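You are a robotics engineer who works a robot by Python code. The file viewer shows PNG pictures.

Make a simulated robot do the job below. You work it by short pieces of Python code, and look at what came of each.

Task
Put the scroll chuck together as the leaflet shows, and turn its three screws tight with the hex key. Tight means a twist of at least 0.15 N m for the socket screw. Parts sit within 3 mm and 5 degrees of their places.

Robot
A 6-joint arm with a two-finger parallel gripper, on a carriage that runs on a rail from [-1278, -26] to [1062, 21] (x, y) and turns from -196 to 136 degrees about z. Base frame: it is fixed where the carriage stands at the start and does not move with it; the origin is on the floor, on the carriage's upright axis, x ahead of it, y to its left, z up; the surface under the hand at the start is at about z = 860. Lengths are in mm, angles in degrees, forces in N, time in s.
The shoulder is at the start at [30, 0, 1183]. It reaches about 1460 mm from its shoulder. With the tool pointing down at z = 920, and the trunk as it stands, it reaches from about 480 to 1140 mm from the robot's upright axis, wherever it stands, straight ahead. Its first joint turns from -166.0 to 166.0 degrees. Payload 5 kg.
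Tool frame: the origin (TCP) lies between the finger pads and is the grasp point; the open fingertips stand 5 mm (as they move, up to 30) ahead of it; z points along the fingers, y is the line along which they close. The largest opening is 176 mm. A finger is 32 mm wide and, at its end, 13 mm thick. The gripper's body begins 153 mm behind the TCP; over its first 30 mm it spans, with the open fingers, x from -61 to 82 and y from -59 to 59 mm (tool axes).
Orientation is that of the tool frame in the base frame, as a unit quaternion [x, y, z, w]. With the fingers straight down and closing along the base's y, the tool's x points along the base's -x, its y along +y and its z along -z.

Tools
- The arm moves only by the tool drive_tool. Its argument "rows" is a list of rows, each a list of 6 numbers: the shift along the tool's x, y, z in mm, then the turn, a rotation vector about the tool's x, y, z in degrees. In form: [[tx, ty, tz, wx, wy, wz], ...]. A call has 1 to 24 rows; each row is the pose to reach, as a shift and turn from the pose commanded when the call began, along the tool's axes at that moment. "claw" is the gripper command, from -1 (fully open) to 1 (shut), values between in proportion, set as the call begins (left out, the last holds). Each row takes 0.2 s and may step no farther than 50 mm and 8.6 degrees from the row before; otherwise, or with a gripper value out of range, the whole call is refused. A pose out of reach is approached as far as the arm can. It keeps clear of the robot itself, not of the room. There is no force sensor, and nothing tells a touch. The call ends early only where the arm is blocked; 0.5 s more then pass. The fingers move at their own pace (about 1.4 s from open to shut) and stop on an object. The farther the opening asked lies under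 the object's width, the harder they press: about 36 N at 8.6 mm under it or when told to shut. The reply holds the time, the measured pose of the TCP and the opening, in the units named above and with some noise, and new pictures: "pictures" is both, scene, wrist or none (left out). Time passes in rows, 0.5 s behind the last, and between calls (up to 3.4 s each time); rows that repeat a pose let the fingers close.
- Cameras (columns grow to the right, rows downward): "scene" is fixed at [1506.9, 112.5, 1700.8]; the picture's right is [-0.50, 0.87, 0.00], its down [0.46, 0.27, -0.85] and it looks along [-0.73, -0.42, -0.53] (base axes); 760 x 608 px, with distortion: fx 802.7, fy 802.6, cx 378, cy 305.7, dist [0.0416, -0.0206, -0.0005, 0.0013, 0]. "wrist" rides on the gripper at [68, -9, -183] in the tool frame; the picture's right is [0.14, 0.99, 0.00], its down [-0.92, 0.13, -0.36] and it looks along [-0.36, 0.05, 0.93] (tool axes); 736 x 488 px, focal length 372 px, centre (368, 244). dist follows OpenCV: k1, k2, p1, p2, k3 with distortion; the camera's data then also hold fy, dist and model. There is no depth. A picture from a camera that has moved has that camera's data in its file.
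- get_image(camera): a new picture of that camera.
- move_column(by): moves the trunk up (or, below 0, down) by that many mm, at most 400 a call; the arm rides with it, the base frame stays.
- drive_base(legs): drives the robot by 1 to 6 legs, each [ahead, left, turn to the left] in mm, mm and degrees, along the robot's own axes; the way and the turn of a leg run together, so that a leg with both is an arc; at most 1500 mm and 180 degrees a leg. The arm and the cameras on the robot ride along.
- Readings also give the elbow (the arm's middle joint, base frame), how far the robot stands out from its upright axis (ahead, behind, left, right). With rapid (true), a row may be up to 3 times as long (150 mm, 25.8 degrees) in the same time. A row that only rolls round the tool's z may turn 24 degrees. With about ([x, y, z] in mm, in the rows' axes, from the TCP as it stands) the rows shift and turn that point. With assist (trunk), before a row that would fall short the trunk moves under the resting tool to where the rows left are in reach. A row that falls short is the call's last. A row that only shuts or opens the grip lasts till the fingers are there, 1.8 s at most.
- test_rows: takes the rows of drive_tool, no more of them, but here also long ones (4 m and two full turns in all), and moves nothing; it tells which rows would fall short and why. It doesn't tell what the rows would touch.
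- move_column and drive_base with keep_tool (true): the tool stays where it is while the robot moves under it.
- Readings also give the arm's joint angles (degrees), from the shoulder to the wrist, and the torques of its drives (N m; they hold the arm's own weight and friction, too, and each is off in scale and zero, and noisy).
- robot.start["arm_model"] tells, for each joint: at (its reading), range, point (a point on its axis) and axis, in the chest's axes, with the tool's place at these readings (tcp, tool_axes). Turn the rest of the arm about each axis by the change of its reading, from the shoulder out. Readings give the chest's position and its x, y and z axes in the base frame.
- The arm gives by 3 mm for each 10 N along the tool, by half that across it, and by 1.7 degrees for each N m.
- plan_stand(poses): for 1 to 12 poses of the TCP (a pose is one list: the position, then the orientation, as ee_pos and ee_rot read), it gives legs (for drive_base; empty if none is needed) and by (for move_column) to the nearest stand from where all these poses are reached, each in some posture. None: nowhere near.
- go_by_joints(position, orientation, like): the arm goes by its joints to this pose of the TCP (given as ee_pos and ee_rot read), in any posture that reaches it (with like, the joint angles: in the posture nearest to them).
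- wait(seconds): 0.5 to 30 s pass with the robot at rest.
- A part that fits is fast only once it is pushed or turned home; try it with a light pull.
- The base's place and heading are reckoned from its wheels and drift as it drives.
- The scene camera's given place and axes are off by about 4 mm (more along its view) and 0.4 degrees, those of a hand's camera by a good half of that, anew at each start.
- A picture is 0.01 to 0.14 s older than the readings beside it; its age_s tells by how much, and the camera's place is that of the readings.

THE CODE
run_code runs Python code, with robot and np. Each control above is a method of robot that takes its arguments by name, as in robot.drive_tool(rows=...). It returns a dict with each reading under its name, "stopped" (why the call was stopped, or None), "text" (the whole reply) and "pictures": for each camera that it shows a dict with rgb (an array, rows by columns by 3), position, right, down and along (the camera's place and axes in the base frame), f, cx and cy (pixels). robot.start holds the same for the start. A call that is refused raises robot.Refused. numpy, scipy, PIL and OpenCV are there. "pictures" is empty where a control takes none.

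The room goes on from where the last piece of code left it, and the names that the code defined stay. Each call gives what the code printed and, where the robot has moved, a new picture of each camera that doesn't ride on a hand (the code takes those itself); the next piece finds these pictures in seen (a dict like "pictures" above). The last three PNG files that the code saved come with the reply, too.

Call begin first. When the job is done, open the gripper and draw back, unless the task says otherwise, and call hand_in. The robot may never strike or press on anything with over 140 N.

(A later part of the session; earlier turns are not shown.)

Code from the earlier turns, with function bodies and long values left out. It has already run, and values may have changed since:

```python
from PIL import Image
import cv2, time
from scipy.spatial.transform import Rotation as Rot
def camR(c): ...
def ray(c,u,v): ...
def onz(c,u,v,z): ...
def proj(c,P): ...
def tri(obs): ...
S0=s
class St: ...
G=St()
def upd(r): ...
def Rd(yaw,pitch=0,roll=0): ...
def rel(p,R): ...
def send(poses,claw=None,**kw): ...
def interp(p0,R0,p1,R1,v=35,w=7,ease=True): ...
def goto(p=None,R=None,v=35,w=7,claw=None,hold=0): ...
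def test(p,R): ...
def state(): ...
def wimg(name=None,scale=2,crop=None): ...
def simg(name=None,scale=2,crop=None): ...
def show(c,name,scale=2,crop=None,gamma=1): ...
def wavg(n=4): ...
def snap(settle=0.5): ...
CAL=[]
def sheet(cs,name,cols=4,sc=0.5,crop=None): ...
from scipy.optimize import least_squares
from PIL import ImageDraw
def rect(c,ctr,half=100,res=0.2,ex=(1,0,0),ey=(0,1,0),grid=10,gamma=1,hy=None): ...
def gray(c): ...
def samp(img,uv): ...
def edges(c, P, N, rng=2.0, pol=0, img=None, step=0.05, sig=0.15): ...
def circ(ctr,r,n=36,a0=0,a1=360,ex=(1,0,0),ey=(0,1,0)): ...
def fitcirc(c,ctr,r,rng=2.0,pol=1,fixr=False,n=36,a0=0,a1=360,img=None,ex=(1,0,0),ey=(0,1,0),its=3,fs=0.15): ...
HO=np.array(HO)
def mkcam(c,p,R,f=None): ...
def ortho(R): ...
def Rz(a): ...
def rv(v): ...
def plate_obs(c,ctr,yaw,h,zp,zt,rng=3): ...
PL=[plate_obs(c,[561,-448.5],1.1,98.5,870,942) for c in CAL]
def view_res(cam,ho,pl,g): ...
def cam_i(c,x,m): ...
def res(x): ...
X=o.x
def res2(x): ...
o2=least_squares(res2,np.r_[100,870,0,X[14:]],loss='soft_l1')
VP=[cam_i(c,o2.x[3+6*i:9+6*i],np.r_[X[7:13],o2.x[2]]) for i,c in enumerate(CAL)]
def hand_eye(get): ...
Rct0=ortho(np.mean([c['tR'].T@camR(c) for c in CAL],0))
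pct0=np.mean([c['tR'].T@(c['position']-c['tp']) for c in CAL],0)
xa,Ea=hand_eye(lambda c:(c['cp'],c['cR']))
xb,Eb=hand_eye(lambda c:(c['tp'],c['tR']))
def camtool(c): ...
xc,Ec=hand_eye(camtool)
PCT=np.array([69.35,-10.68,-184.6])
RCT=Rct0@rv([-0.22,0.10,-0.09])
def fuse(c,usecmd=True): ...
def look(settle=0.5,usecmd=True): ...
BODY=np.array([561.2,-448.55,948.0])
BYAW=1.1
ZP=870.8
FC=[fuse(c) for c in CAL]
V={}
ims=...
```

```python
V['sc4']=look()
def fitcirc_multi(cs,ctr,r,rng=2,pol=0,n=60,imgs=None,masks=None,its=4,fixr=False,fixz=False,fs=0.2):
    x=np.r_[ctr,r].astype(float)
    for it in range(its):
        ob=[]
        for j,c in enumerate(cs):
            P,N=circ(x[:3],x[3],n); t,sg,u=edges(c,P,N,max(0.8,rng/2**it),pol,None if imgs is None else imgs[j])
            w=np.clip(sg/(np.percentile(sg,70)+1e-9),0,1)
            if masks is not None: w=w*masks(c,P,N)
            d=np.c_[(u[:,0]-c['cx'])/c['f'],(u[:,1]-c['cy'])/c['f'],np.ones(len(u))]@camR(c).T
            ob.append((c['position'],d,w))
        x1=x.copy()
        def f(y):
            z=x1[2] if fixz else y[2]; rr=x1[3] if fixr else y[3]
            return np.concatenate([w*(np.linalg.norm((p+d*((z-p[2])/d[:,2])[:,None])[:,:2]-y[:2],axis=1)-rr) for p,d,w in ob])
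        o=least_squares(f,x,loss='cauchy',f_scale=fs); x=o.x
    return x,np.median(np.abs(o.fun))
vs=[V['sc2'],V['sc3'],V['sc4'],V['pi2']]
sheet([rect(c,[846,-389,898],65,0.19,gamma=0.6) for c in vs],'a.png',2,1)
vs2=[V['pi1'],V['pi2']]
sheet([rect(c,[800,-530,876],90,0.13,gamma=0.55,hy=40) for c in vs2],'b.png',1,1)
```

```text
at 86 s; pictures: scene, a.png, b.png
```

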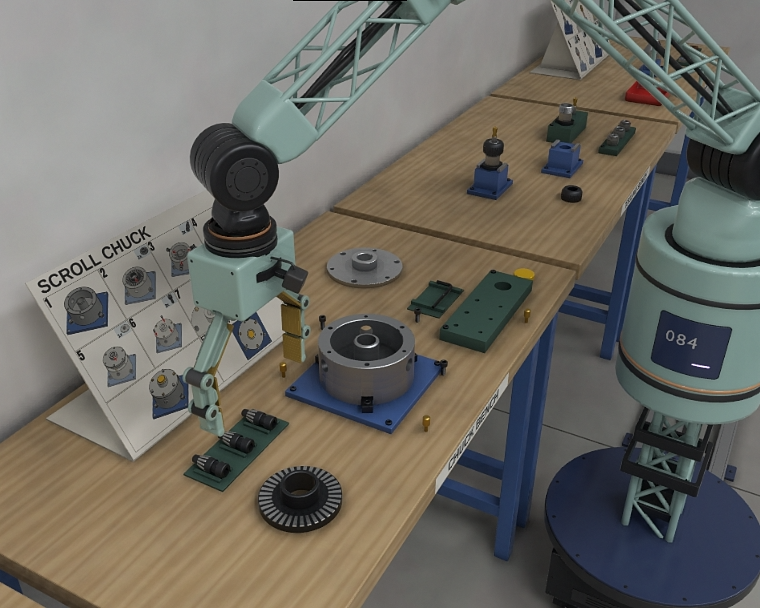

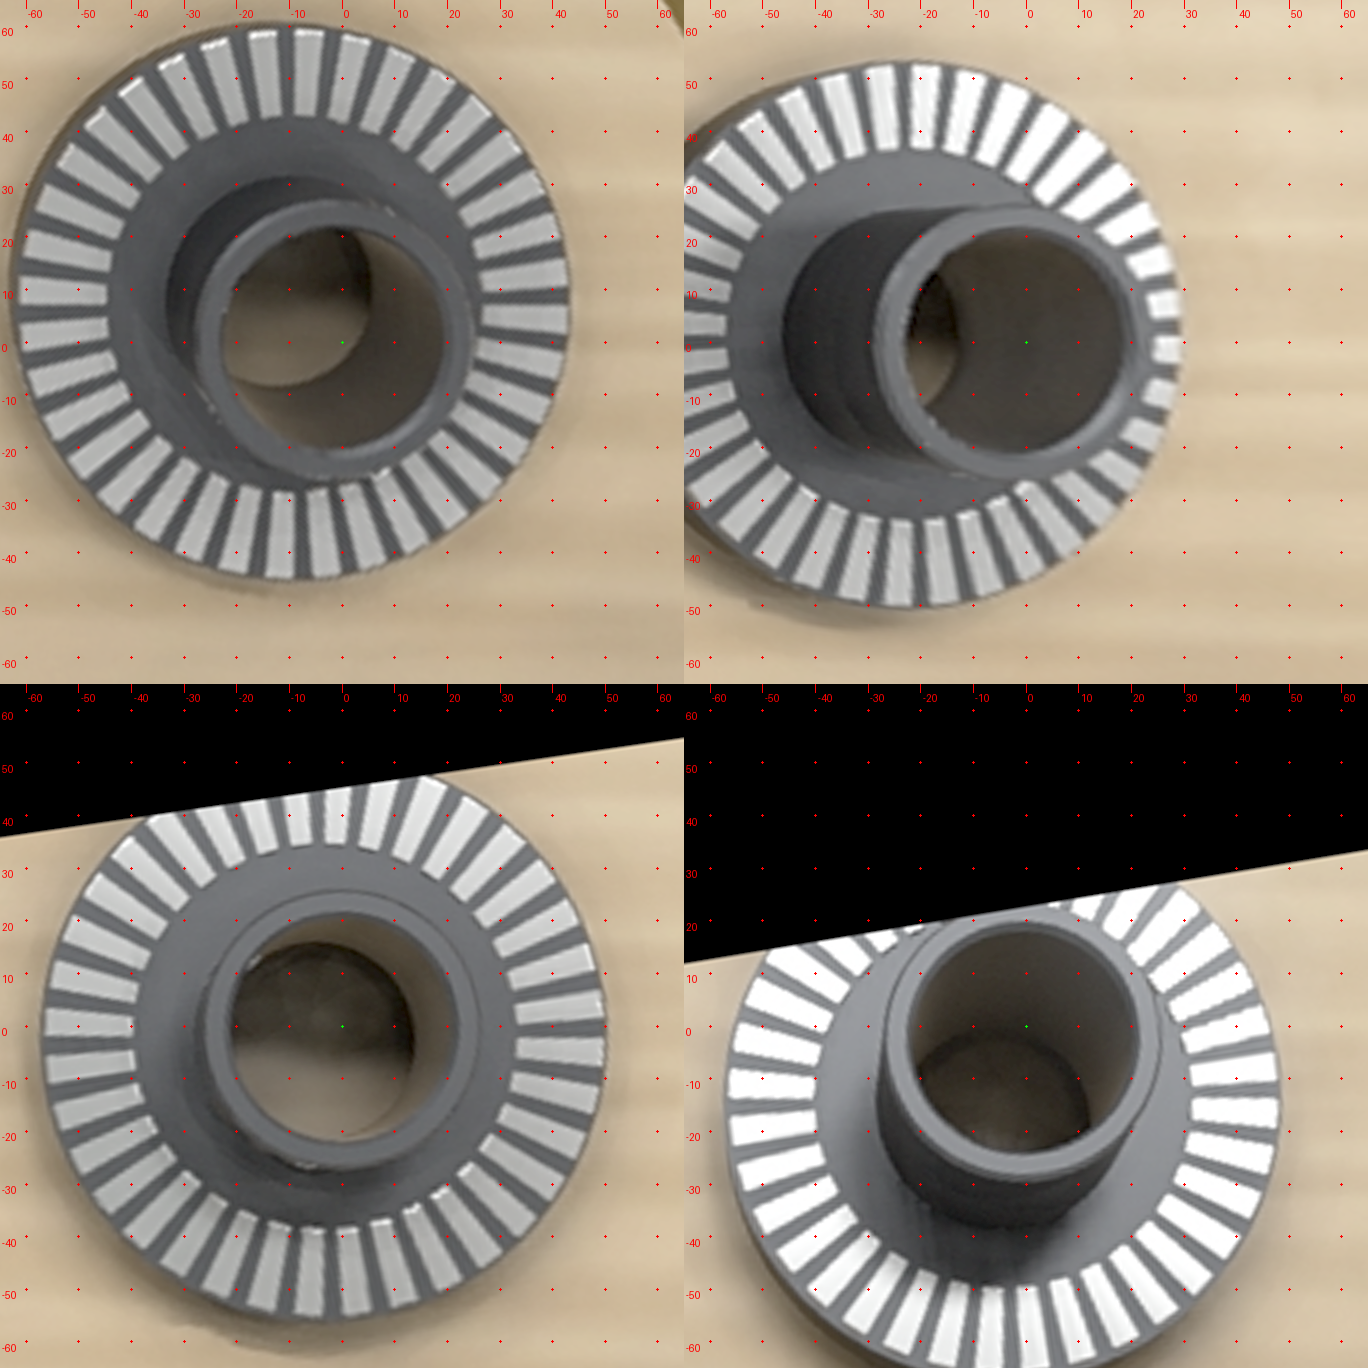

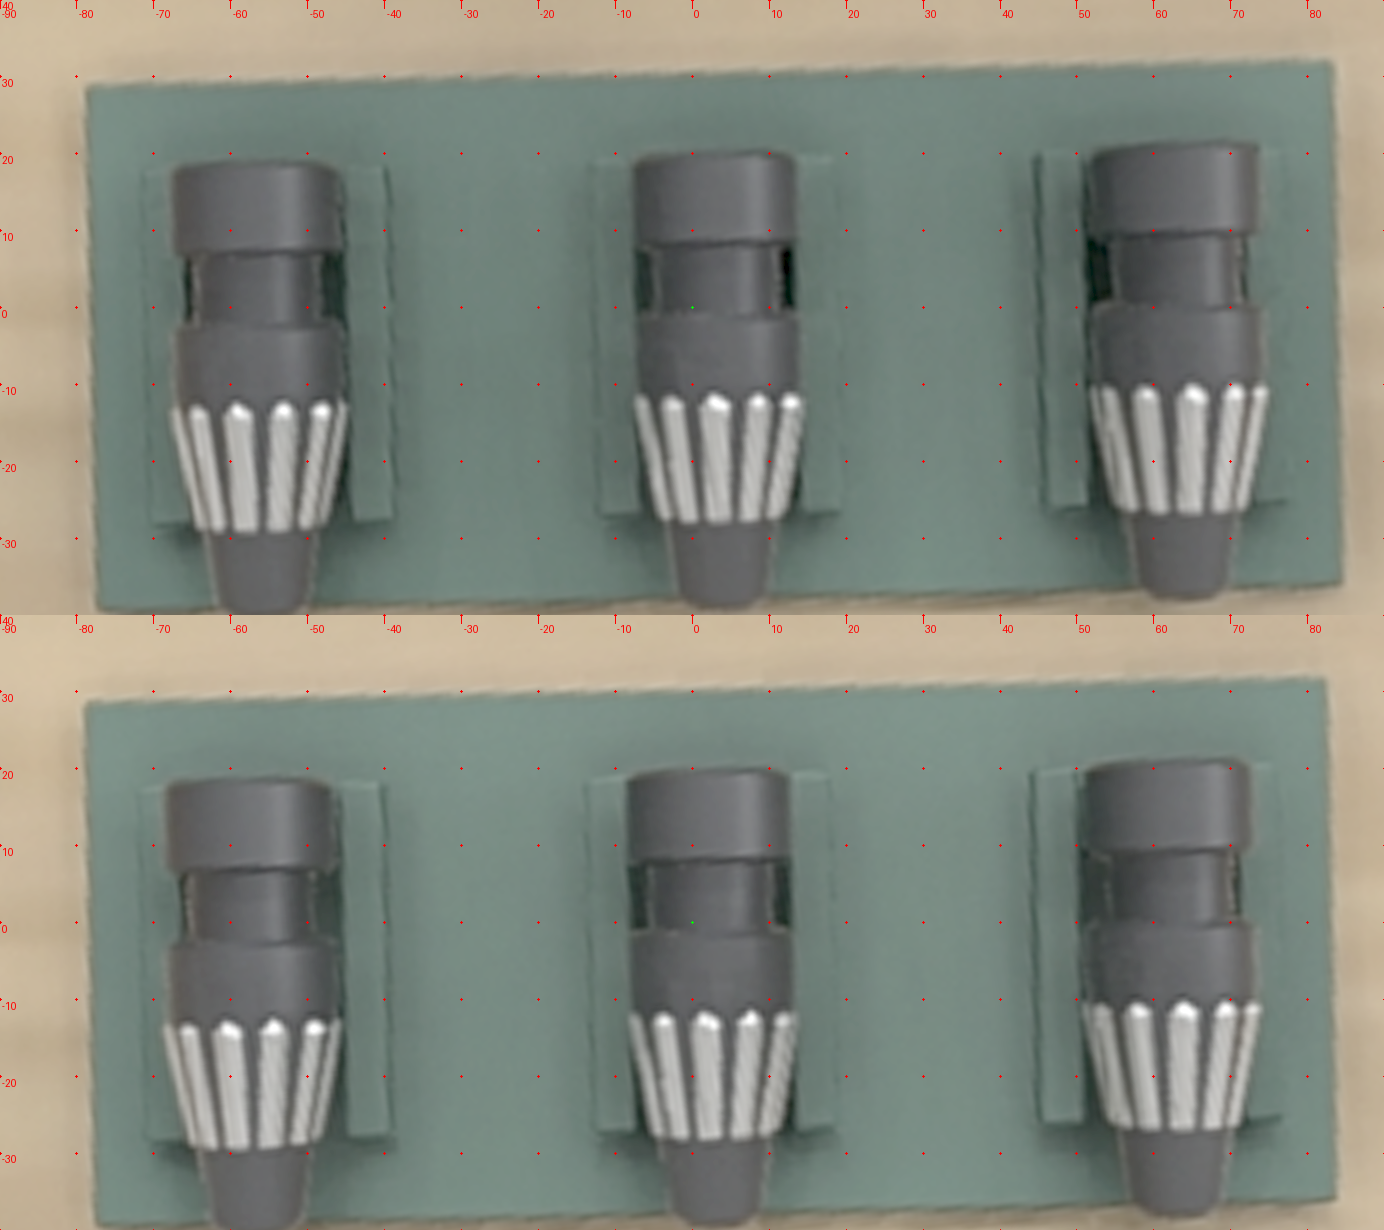

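```python
vs=[V['sc2'],V['sc3'],V['sc4'],V['pi2']]
print('hub in',fitcirc_multi(vs,[845.5,-389,901],21.3,1.5,0))
print('disc',fitcirc_multi(vs[:3],[845.5,-389,872],58.5,2,1))
print('floor',fitcirc_multi(FC,[561.2,-448.5,892],60,3,-1))
print('rim in',fitcirc_multi(FC,[561.2,-448.5,948],59.5,2,1))
print('rim out',fitcirc_multi(FC,[561.2,-448.5,948],79.5,2,0))
print('boss in',fitcirc_multi(FC,[561.2,-448.5,940],15.8,2,1))
print('boss out',fitcirc_multi(FC,[561.2,-448.5,940],18.8,1.5,-1))
goto([800,-330,1000],Rd(60,0)); 
def grip(cl,n=1):
    return send([(G.cp,G.cR)]*n,claw=cl)
FG=[]
for cl in [-1,-0.5,0,0.25,0.5,0.7,0.85,1.0]:
    grip(cl); c=look(); s_=simg(); FG.append((cl,G.gap,c,s_)); print(cl,G.gap,G.r['clock'])
sheet([f[2] for f in FG],'a.png',2,1,(60,120,700,440))
u=proj(S0,G.p)[0]
sheet([f[3] for f in FG],'b.png',4,2.5,(int(u[0]-75),int(u[1]-150),int(u[0]+75),int(u[1]+40)))
```

```text
hub in (array([ 846.14, -389.08,  897.39,   22.03]), np.float64(0.13658023854860862))
disc (array([ 846.1 , -389.53,  872.69,   58.91]), np.float64(0.09460580502690064))
floor (array([ 561.5 , -450.75,  900.21,   58.02]), np.float64(0.2192648698985502))
rim in (array([ 561.36, -448.12,  946.84,   60.18]), np.float64(0.24082411820547012))
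rim out (array([ 561.38, -448.83,  946.87,   79.62]), np.float64(0.1949348992699993))
boss in (array([ 561.21, -448.61,  947.43,   15.71]), np.float64(0.24228000185148335))
boss out (array([ 561.31, -448.49,  946.69,   19.12]), np.float64(0.15482526180612344))
-1 176.0 88.9
-0.5 131.8 90.4
0 87.5 91.7
0.25 65.5 93.0
0.5 43.6 94.2
0.7 26.8 95.3
0.85 12.6 96.5
1.0 0.0 97.6
at 98 s; pictures: scene, a.png, b.png
```

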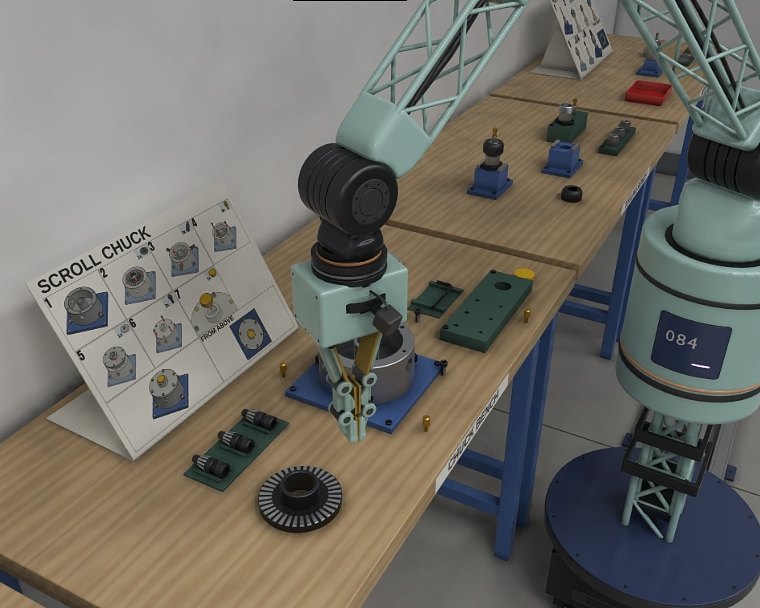

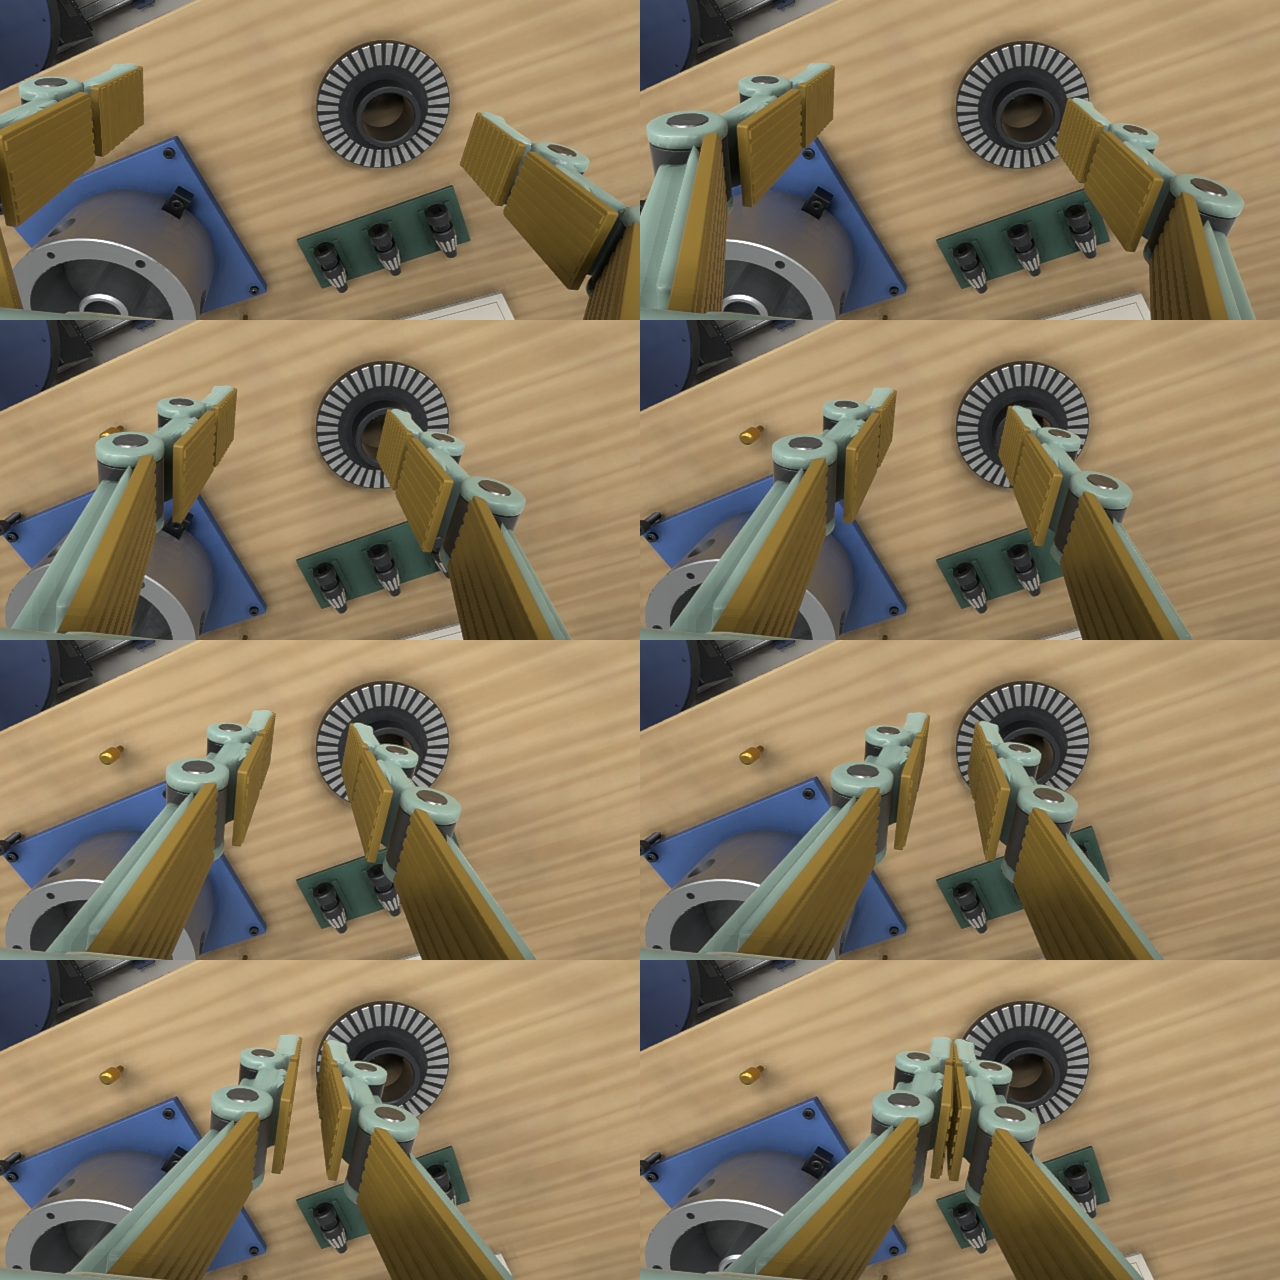

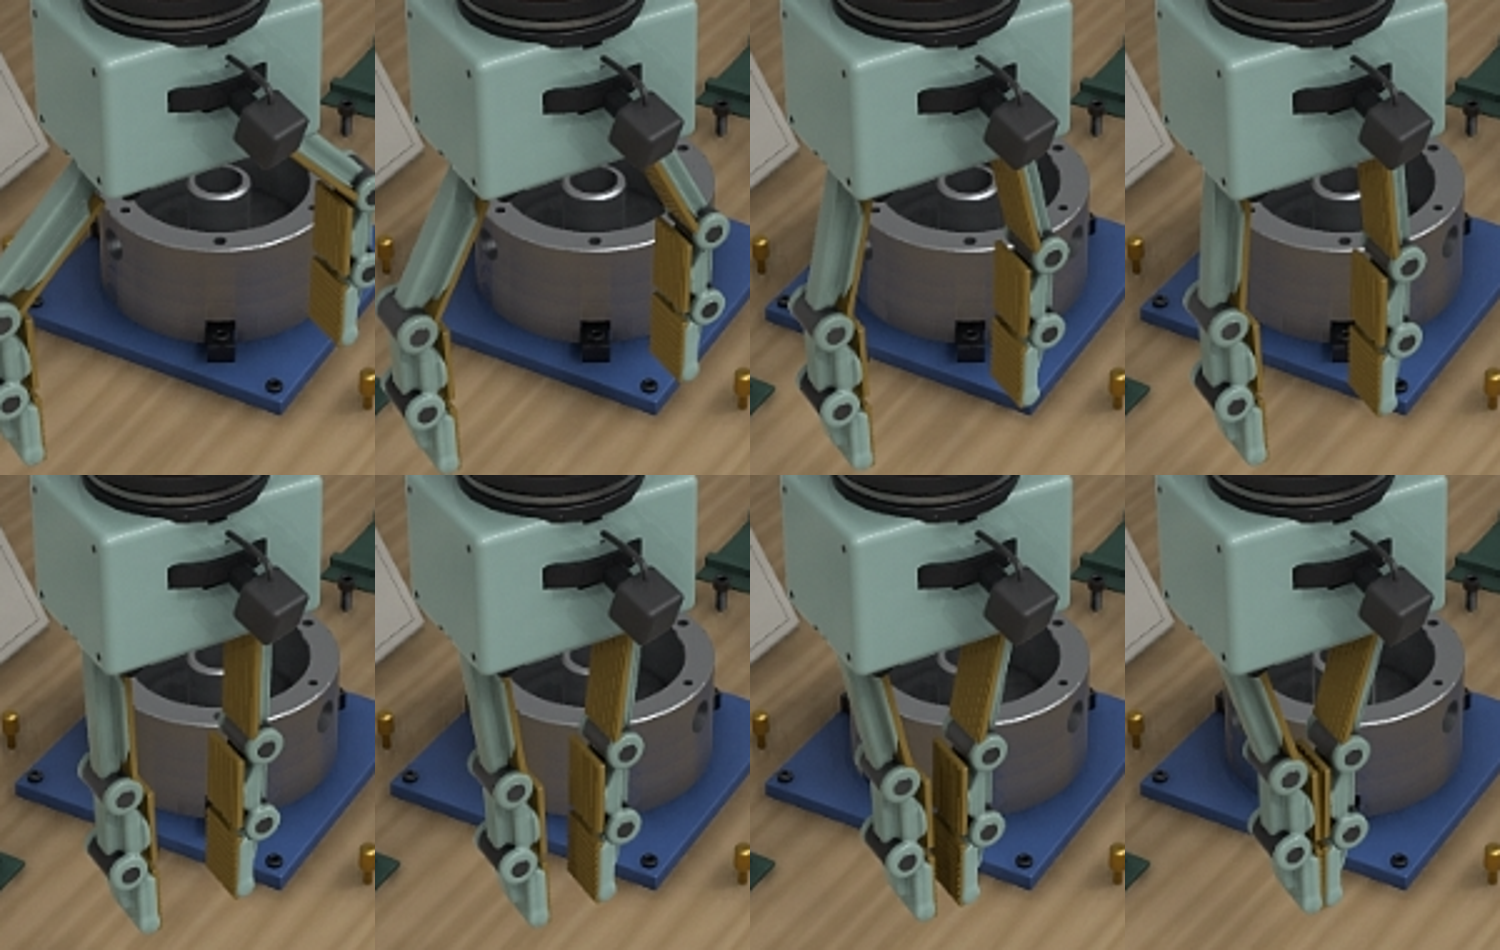

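```python
def toolcam(c): return mkcam(c,PCT,RCT)
ims=[]
for i in (0,1,2,3):
    cl,g,c,s_=FG[i]; tc=toolcam(c)
    ims.append(rect(tc,[0,g/2,10],30,0.15,ex=(1,0,0),ey=(0,0,1),hy=30,grid=5))
    ims.append(rect(tc,[0,-g/2,10],30,0.15,ex=(1,0,0),ey=(0,0,1),hy=30,grid=5))
sheet(ims,'a.png',4,1)
ims=[]
for i in (3,4,5,6,7):
    cl,g,c,s_=FG[i]; tc=toolcam(c)
    ims.append(rect(tc,[16,0,0],60,0.17,ex=(0,1,0),ey=(0,0,1),hy=40,grid=5))
sheet(ims,'b.png',2,1)
```

```text
at 98 s; pictures: a.png, b.png
```

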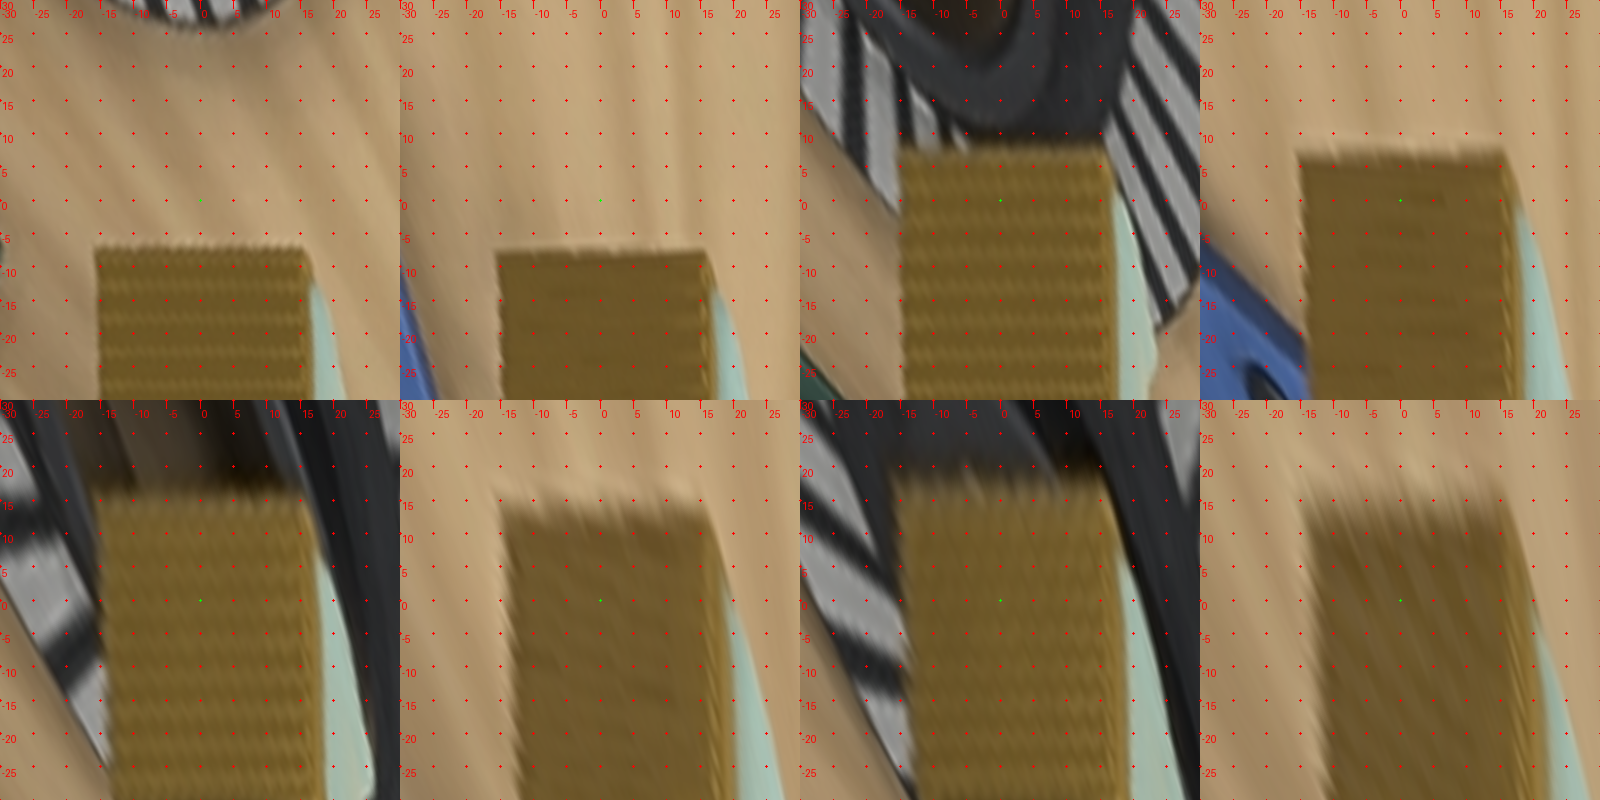

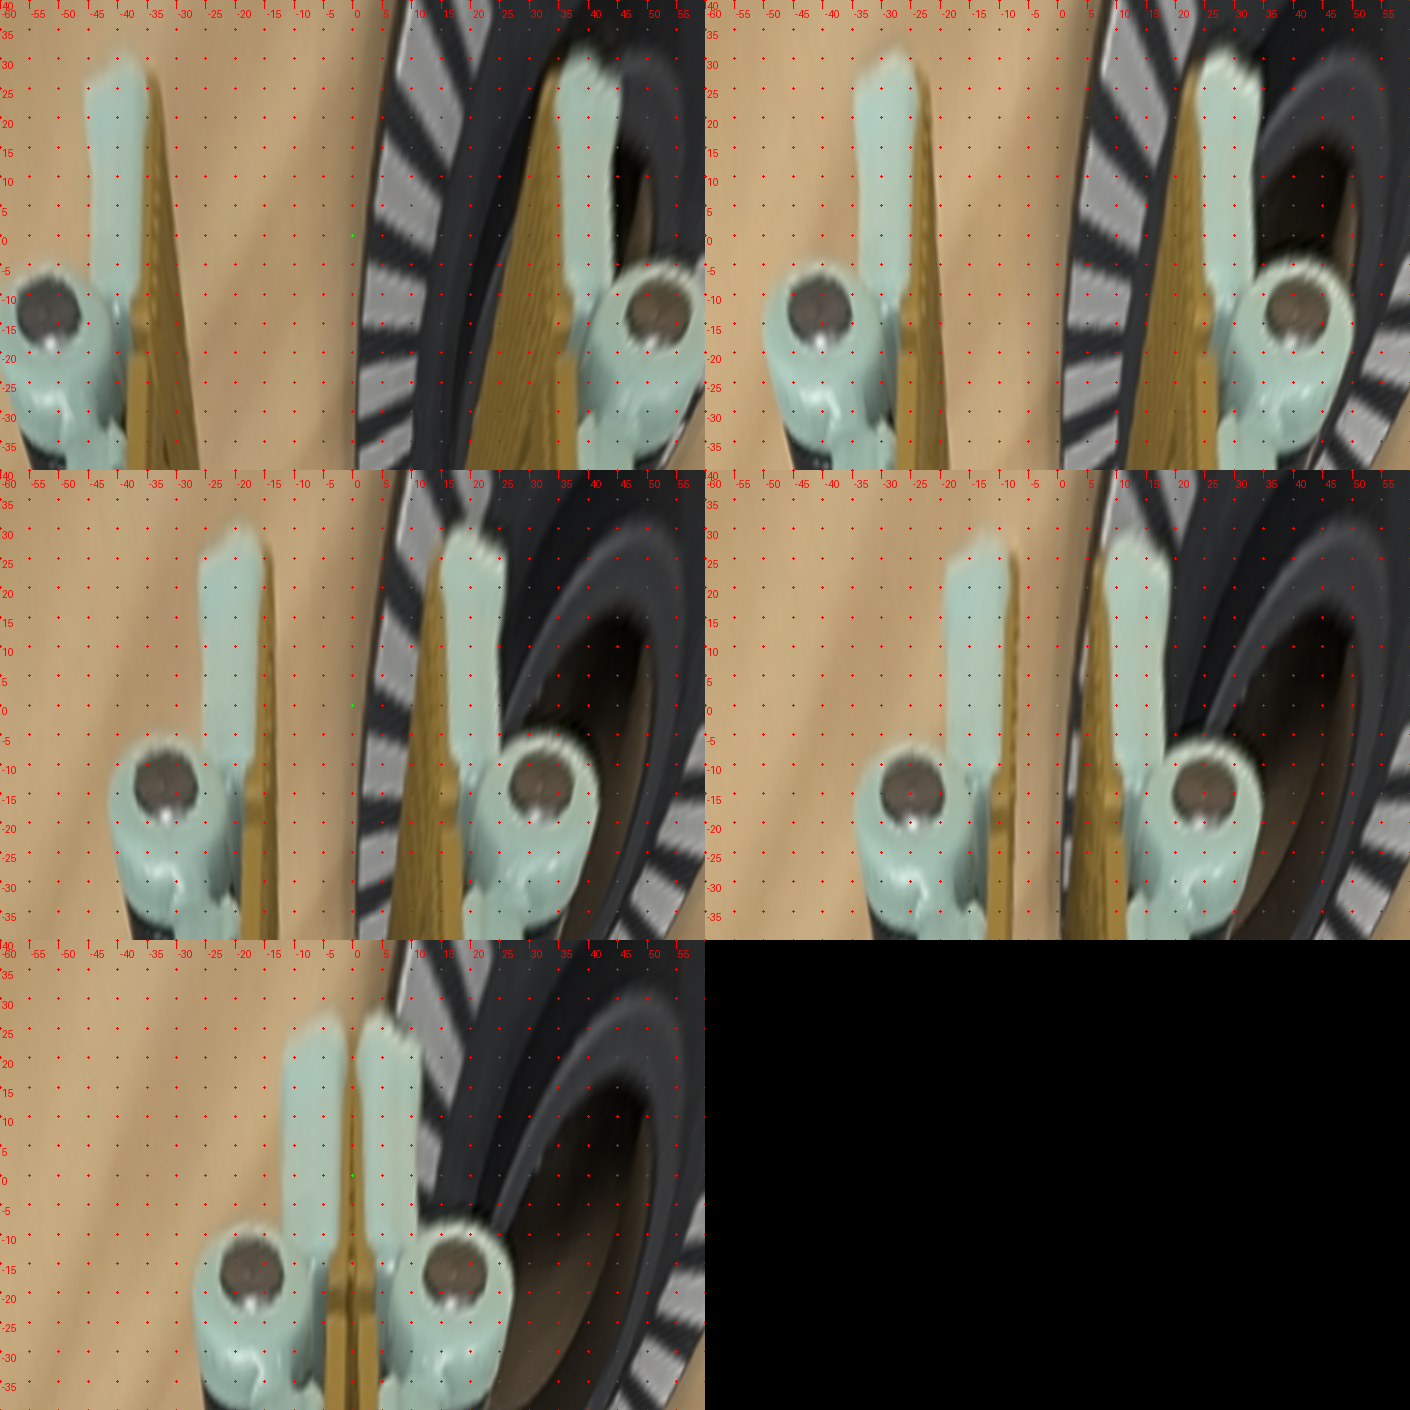

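```python
AM=robot.start['arm_model']
def fk(q):
    pts=[np.array(p,float) for p in AM['point']]; ax=[np.array(a,float) for a in AM['axis']]
    tcp=np.array(AM['tcp'],float); T=np.array(AM['tool_axes'],float).T
    for i in range(7):
        if np.linalg.norm(ax[i])<0.5: continue
        R=Rot.from_rotvec(ax[i]/np.linalg.norm(ax[i])*np.radians(q[i]-AM['at'][i])).as_matrix()
        for j in range(i+1,7): pts[j]=pts[i]+R@(pts[j]-pts[i]); ax[j]=R@ax[j]
        tcp=pts[i]+R@(tcp-pts[i]); T=R@T
    return tcp,T,pts,ax
IDX=[0,1,3,4,5,6]
def jac(q):
    tcp,T,pts,ax=fk(q)
    return np.array([np.r_[np.cross(ax[i],(tcp-pts[i])/1000),ax[i]] for i in IDX]).T
def tqavg(n=3):
    ts=[]
    for i in range(n): upd(robot.wait(seconds=0.5)); ts.append(G.tq.copy())
    return np.mean(ts,0)
def force(dt,q=None):
    J=jac(G.q if q is None else q); w=np.array([1/.6,1/1.0,1/.6,1/.15,1/.15,1/.15])
    return -np.linalg.lstsq(J[:3].T*w[:,None],dt[IDX]*w,rcond=None)[0]   # force on the tool, base axes
def tip(g): return 30-(85.7-np.sqrt(85.7**2-((g-54)/2)**2))
def cl(g): return float(np.clip(1-g/88.0,-1,1))
print(fk(G.q)[0]+G.r['chest position'],G.p)
grip(cl(85))
goto([846,-389,950],Rd(90,0)); c=look(); state()
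print(fitcirc(c,[846,-389.4,872.7],58.9,2,1,n=90), fitcirc(c,[846,-389.4,897.4],22,1.5,0,n=60))
show(c,'a.png')
```

```text
[ 798.16 -329.76 1000.66] [ 800.5 -329.3  998.9]
p [ 847.4 -389.8  949.7] dp [ 1.4 -0.8 -0.3] dR [ 0.24  0.08 -0.16] gap 84.3 q [25.5 50.2  0.  81.9  0.2 48.  64.4] tq [  0.31 -89.27   1.41 -18.89  -0.41  -0.04  -0.11] t 101.0
(array([ 845.86, -389.91,  872.7 ]), np.float64(58.998047247170305), np.float64(0.07950632151488946)) (array([ 846.09, -388.86,  897.4 ]), np.float64(21.606226506349184), np.float64(0.12143937504994953))
at 101 s; pictures: scene, a.png
```

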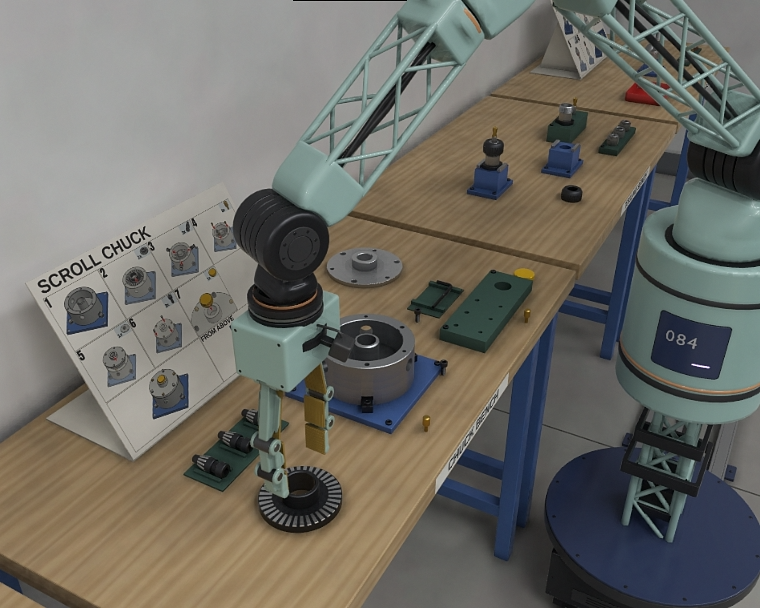

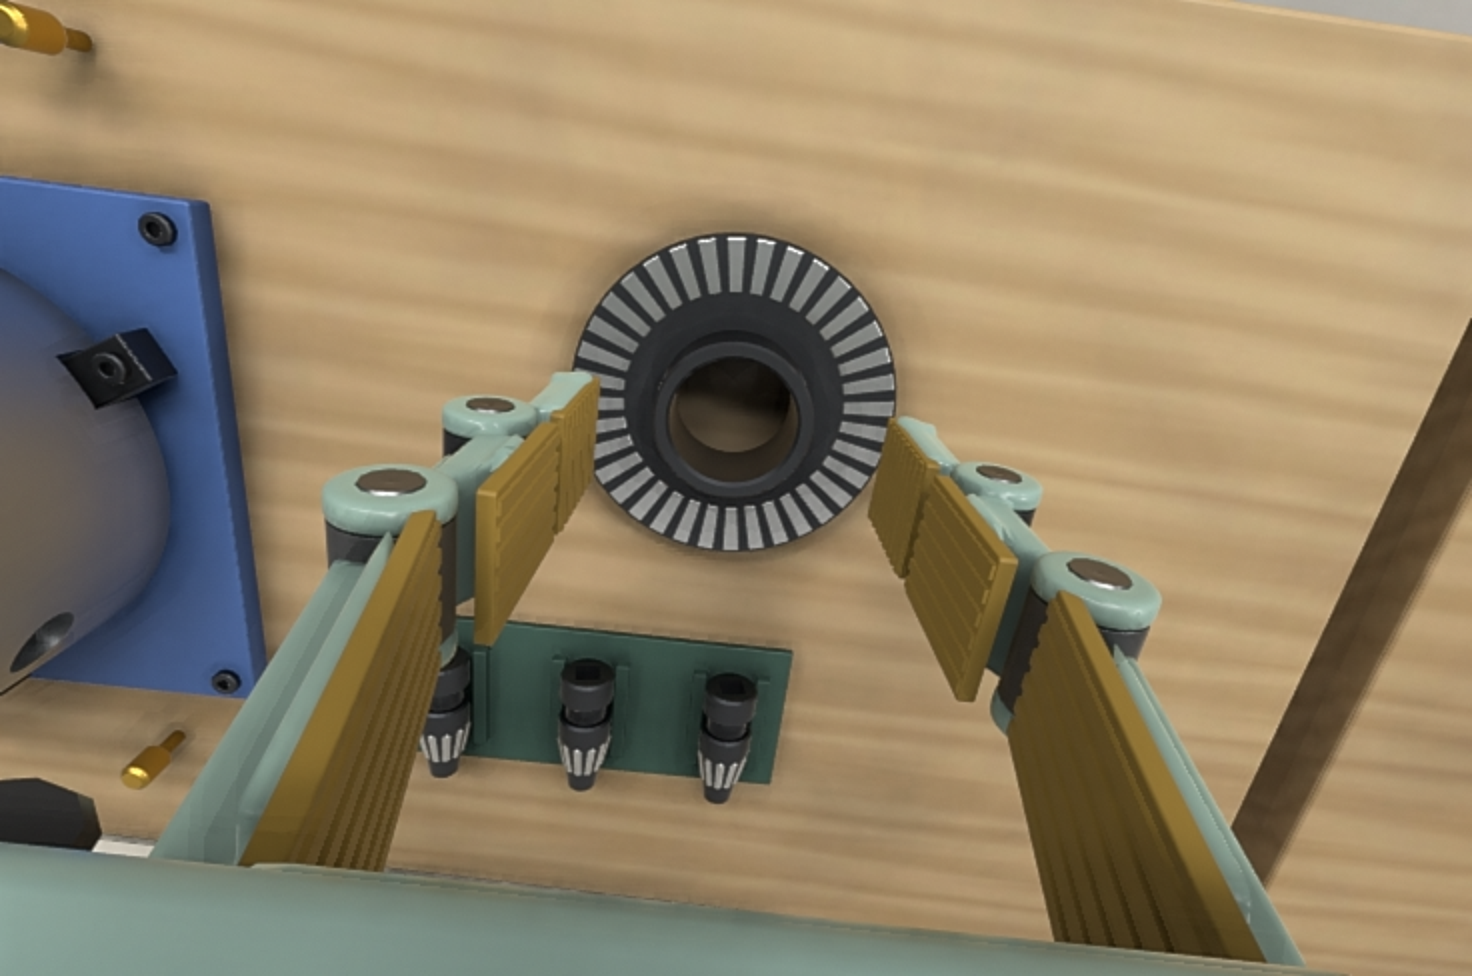

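```python
OFF=np.array([0.8,-0.1,0])
grip(cl(72))
goto(np.array([846,-389.5,908])-OFF,v=12); c=look(); state()
x=fitcirc(c,[846,-389.4,872.7],58.9,2,1,n=90); print(x, c['R'].T@(x[0]-c['P']))
t0=tqavg()
grip(1,3); state(); print(force(tqavg()-t0))
c1=look(usecmd=False)
goto(G.cp+[0,0,25],v=8); c2=look(usecmd=False); state(); print(force(tqavg()-t0))
sheet([c,c1,c2],'a.png',2,2,(200,80,560,330))
```

```text
p [ 846.  -390.4  908.2] dp [ 0.8 -1.   0.2] dR [ 0.24  0.08 -0.16] gap 71.9 q [25.7 52.4  0.  82.7  0.2 44.9 64.2] tq [  0.98 -90.65   1.51 -17.67  -0.39  -0.01  -0.13] t 103.4
(array([ 846.03, -388.63,  872.7 ]), np.float64(58.72692174674484), np.float64(0.08262618237786232)) [ 1.62  0.04 35.54]
p [ 846.1 -390.4  908.3] dp [ 0.9 -1.   0.3] dR [ 0.16  0.16 -0.16] gap 53.7 q [25.7 52.4  0.  82.7  0.2 45.  64.2] tq [  0.7  -90.46   1.57 -18.19  -0.5   -0.1   -0.07] t 106.2
[-0.05  0.01  0.05]
p [ 845.6 -390.2  933.2] dp [ 0.4 -0.8  0.2] dR [ 0.16  0.16 -0.16] gap 53.7 q [25.6 50.9  0.  82.6  0.1 46.6 64.3] tq [   0.29 -100.99    1.18  -22.07   -0.44   -0.02   -0.04] t 110.0
[ -0.03  -0.07 -11.46]
at 112 s; pictures: scene, a.png
```

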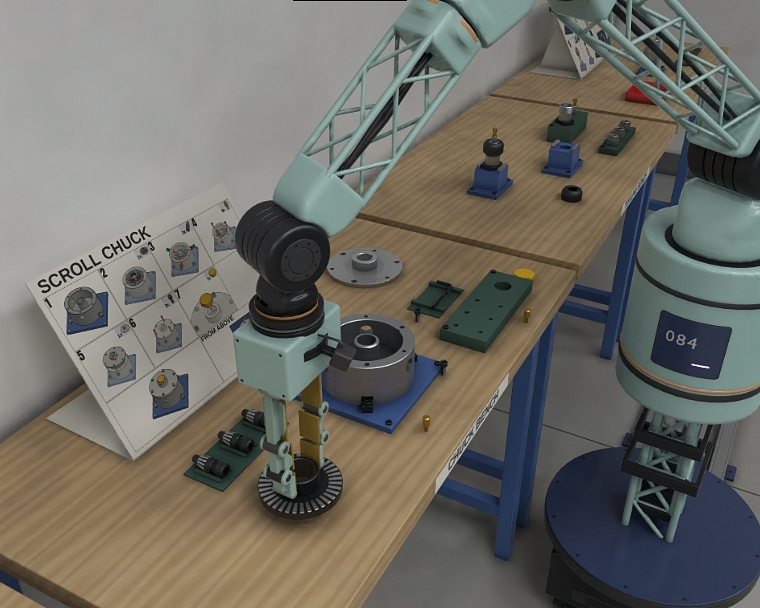

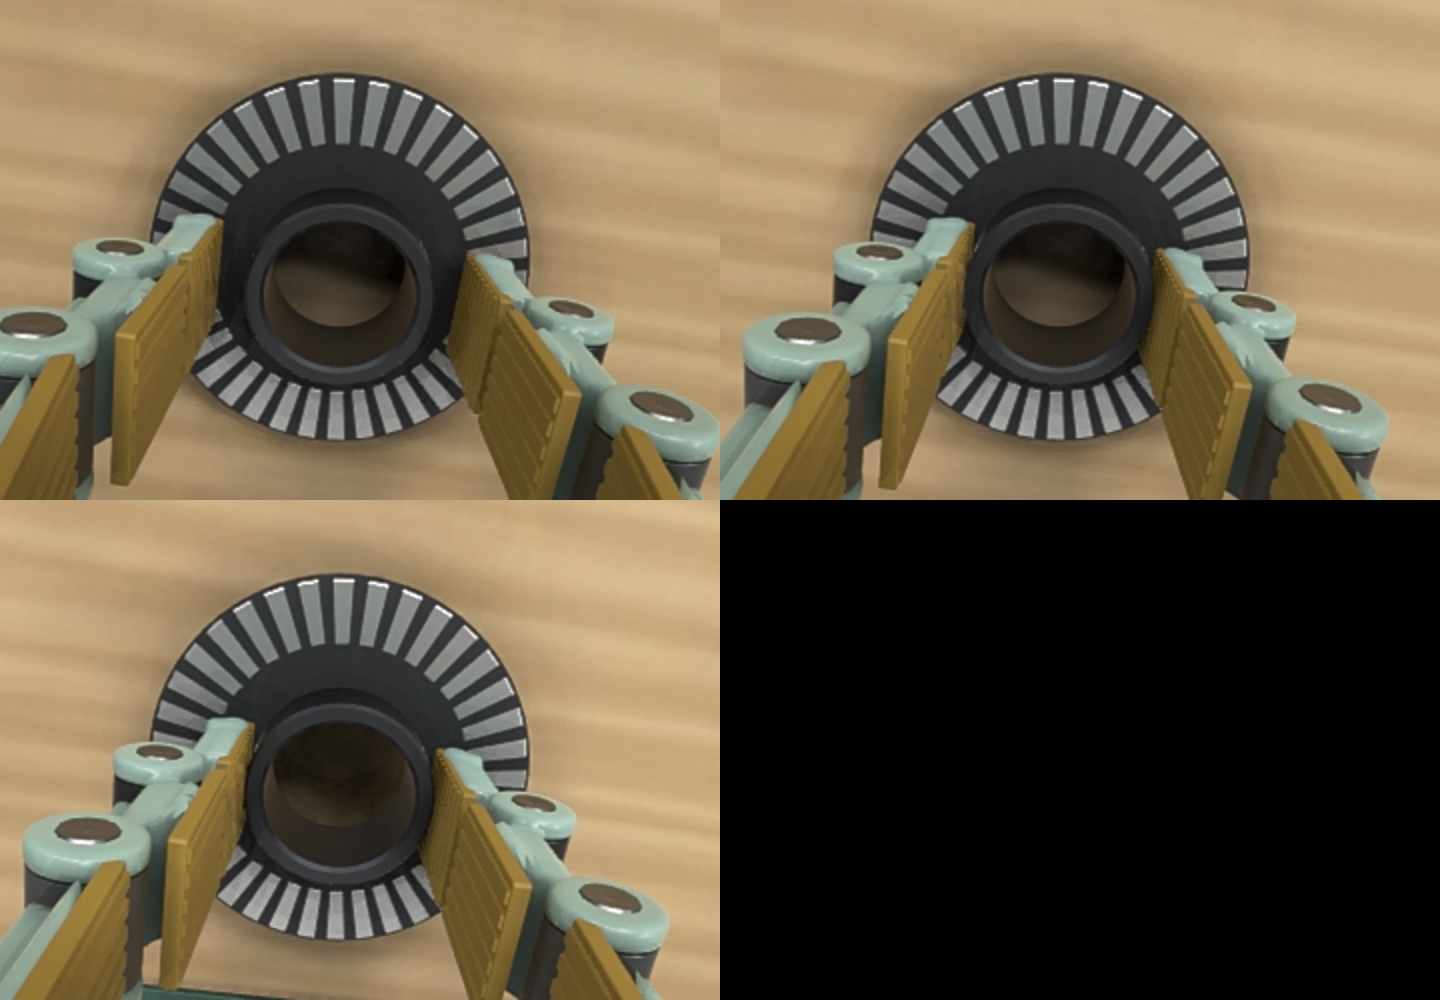

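```python
def hole(k,r=70.0):
    a=np.radians(BYAW+30+60*k); return BODY+r*np.array([np.cos(a),np.sin(a),0])
def occl(c):
    # finger mask by colour (pad olive / body mint), dilated
    a=c['rgb'].astype(float); r,g,b=a[...,0],a[...,1],a[...,2]
    pad=(b<0.5*r)&(r>45); mint=(g>r*1.07)&(g>b*0.99)&(g>70)
    m=cv2.morphologyEx((pad|mint).astype(np.uint8),cv2.MORPH_OPEN,np.ones((3,3),np.uint8))
    return cv2.dilate(m,np.ones((7,7),np.uint8))
def locate(c,hide=None,verbose=True,rot=False,dbg=None,skip=()):
    m=occl(c); cam=c; x=np.zeros(6); R0=camR(c); p0=c['position']
    br=c['rgb'][...,2].astype(float)-c['rgb'][...,0]; g=gray(c)
    def vis(cam,P):
        u=proj(cam,P); ok=(u[:,0]>5)&(u[:,0]<730)&(u[:,1]>5)&(u[:,1]<420+0.12*u[:,0]*0.7)
        ui=np.clip(u.round().astype(int),0,[735,487]); ok&=m[ui[:,1],ui[:,0]]==0
        if hide is not None: ok&=~hide(cam,P)
        return ok
    for it,rng in enumerate([2.0,1.2,0.8,0.8]):
        ob=[]
        for k in range(6):
            if k in skip: continue
            P,N=circ(hole(k),4.0 if k%2==0 else 3.22,20)
            ok=vis(cam,P)
            if ok.sum()<8: continue
            t,sg,u=edges(cam,P[ok],N[ok],rng,1,g); w=np.clip(sg/40,0,1)*(sg>12)/0.15
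            ob.append((P[ok],N[ok],u,w*(1 if k%2==0 else .6)))
        for k in range(4):
            Rk=Rz(BYAW+90*k); n=Rk[:,0]; tt=Rk[:,1]; pc=np.array([BODY[0],BODY[1],ZP]); cp=cam['position']
            if (cp-pc)@n>97: continue
            P=np.array([pc+n*99.93+tt*s_ for s_ in np.linspace(-95,95,39)])
            Q=cp+(P-cp)*((BODY[2]-cp[2])/(ZP-cp[2])); ok=(np.hypot(*(Q-BODY)[:,:2].T)>85)&vis(cam,P)
            if ok.sum()<3: continue
            N=np.tile(n,(ok.sum(),1)); t,sg,u=edges(cam,P[ok],N,rng+0.5,-1,br,sig=0.3)
            ob.append((P[ok],N,u,(sg>18)/0.45))
        P,N,u,w=[np.concatenate([o[i] for o in ob]) for i in range(4)]
        dc=np.c_[(u[:,0]-c['cx'])/c['f'],(u[:,1]-c['cy'])/c['f'],np.ones(len(u))]
        def f(x):
            R=rv(x[3:])@R0; p=p0+R0[:,2]*200+x[:3]-R[:,2]*200
            d=dc@R.T; Q=p+d*((P[:,2]-p[2])/d[:,2])[:,None]
            return np.r_[w*((Q-P)*N).sum(1),x[:3]/np.array([2,2,1.0]),x[3:]/(0.1 if rot else 0.02)]
        o=least_squares(f,x,loss='cauchy'); x=o.x
        R=rv(x[3:])@R0; cam=mkcam(c,p0+R0[:,2]*200+x[:3]-R[:,2]*200,R)
    cam['R']=R@RCT.T; cam['P']=cam['position']-cam['R']@PCT
    if verbose: print('locate shift',x,'n',(w>0).sum(),'med',np.median(np.abs(o.fun[:-6][w>0])).round(2),'P',cam['P'],'P-cmd',cam['P']-c['cp'])
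    if dbg:
        im=Image.fromarray(c['rgb']).resize((1472,976),Image.BICUBIC); d=ImageDraw.Draw(im)
        for uu,ww in zip(u,w):
            if ww>0: d.ellipse([uu[0]*2,uu[1]*2,uu[0]*2+1.5,uu[1]*2+1.5],fill=(255,0,0))
        im.save(dbg)
    return cam
SC=np.array([1.6,0.04,35.5])
def hide_disc(ct,r):
    def h(cam,P):
        cp=cam['position']; C=cam['position']-(camR(cam)@RCT.T)@(PCT-ct)
        Q=cp+(P-cp)*((C[2]-cp[2])/(P[:,2]-cp[2]))[:,None]
        return np.hypot(*(Q-C)[:,:2].T)<r
    return h
goto([845,-389.4,1030],v=25); goto([559,-450,1030],v=30); goto([560.4,-450,1001],v=10)
c=look(); state(); cam=locate(c,hide_disc(SC,61),dbg='a.png')
tc=toolcam(c); x=fitcirc(tc,SC,58.75,1.5,0,n=90); print(x, fitcirc(tc,SC-[0,0,24.7],21.6,1.5,0,n=90))
print('scroll centre vs body',cam['P']+cam['R']@SC-BODY)
```

```text
p [ 562.1 -449.  1003.5] dp [1.7 1.  2.5] dR [ 0.16  0.16 -0.16] gap 53.7 q [ 40.3  33.5   0.  112.4   0.1  34.2  49.6] tq [  0.17 -75.57   1.23 -18.49  -0.25   0.    -0.16] t 117.3
locate shift [ 0.02  0.48  0.28 -0.08 -0.01  0.  ] n 130 med 0.2 P [ 561.33 -449.23 1002.42] P-cmd [0.93 0.77 1.42]
(array([ 1.39, -0.04, 35.5 ]), np.float64(57.74904659893881), np.float64(0.05301397184795148)) (array([ 2.94, -0.28, 10.8 ]), np.float64(21.414437805899865), np.float64(0.10637875212022717))
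scroll centre vs body [ 0.08  0.99 18.92]
at 117 s; pictures: scene, a.png
```

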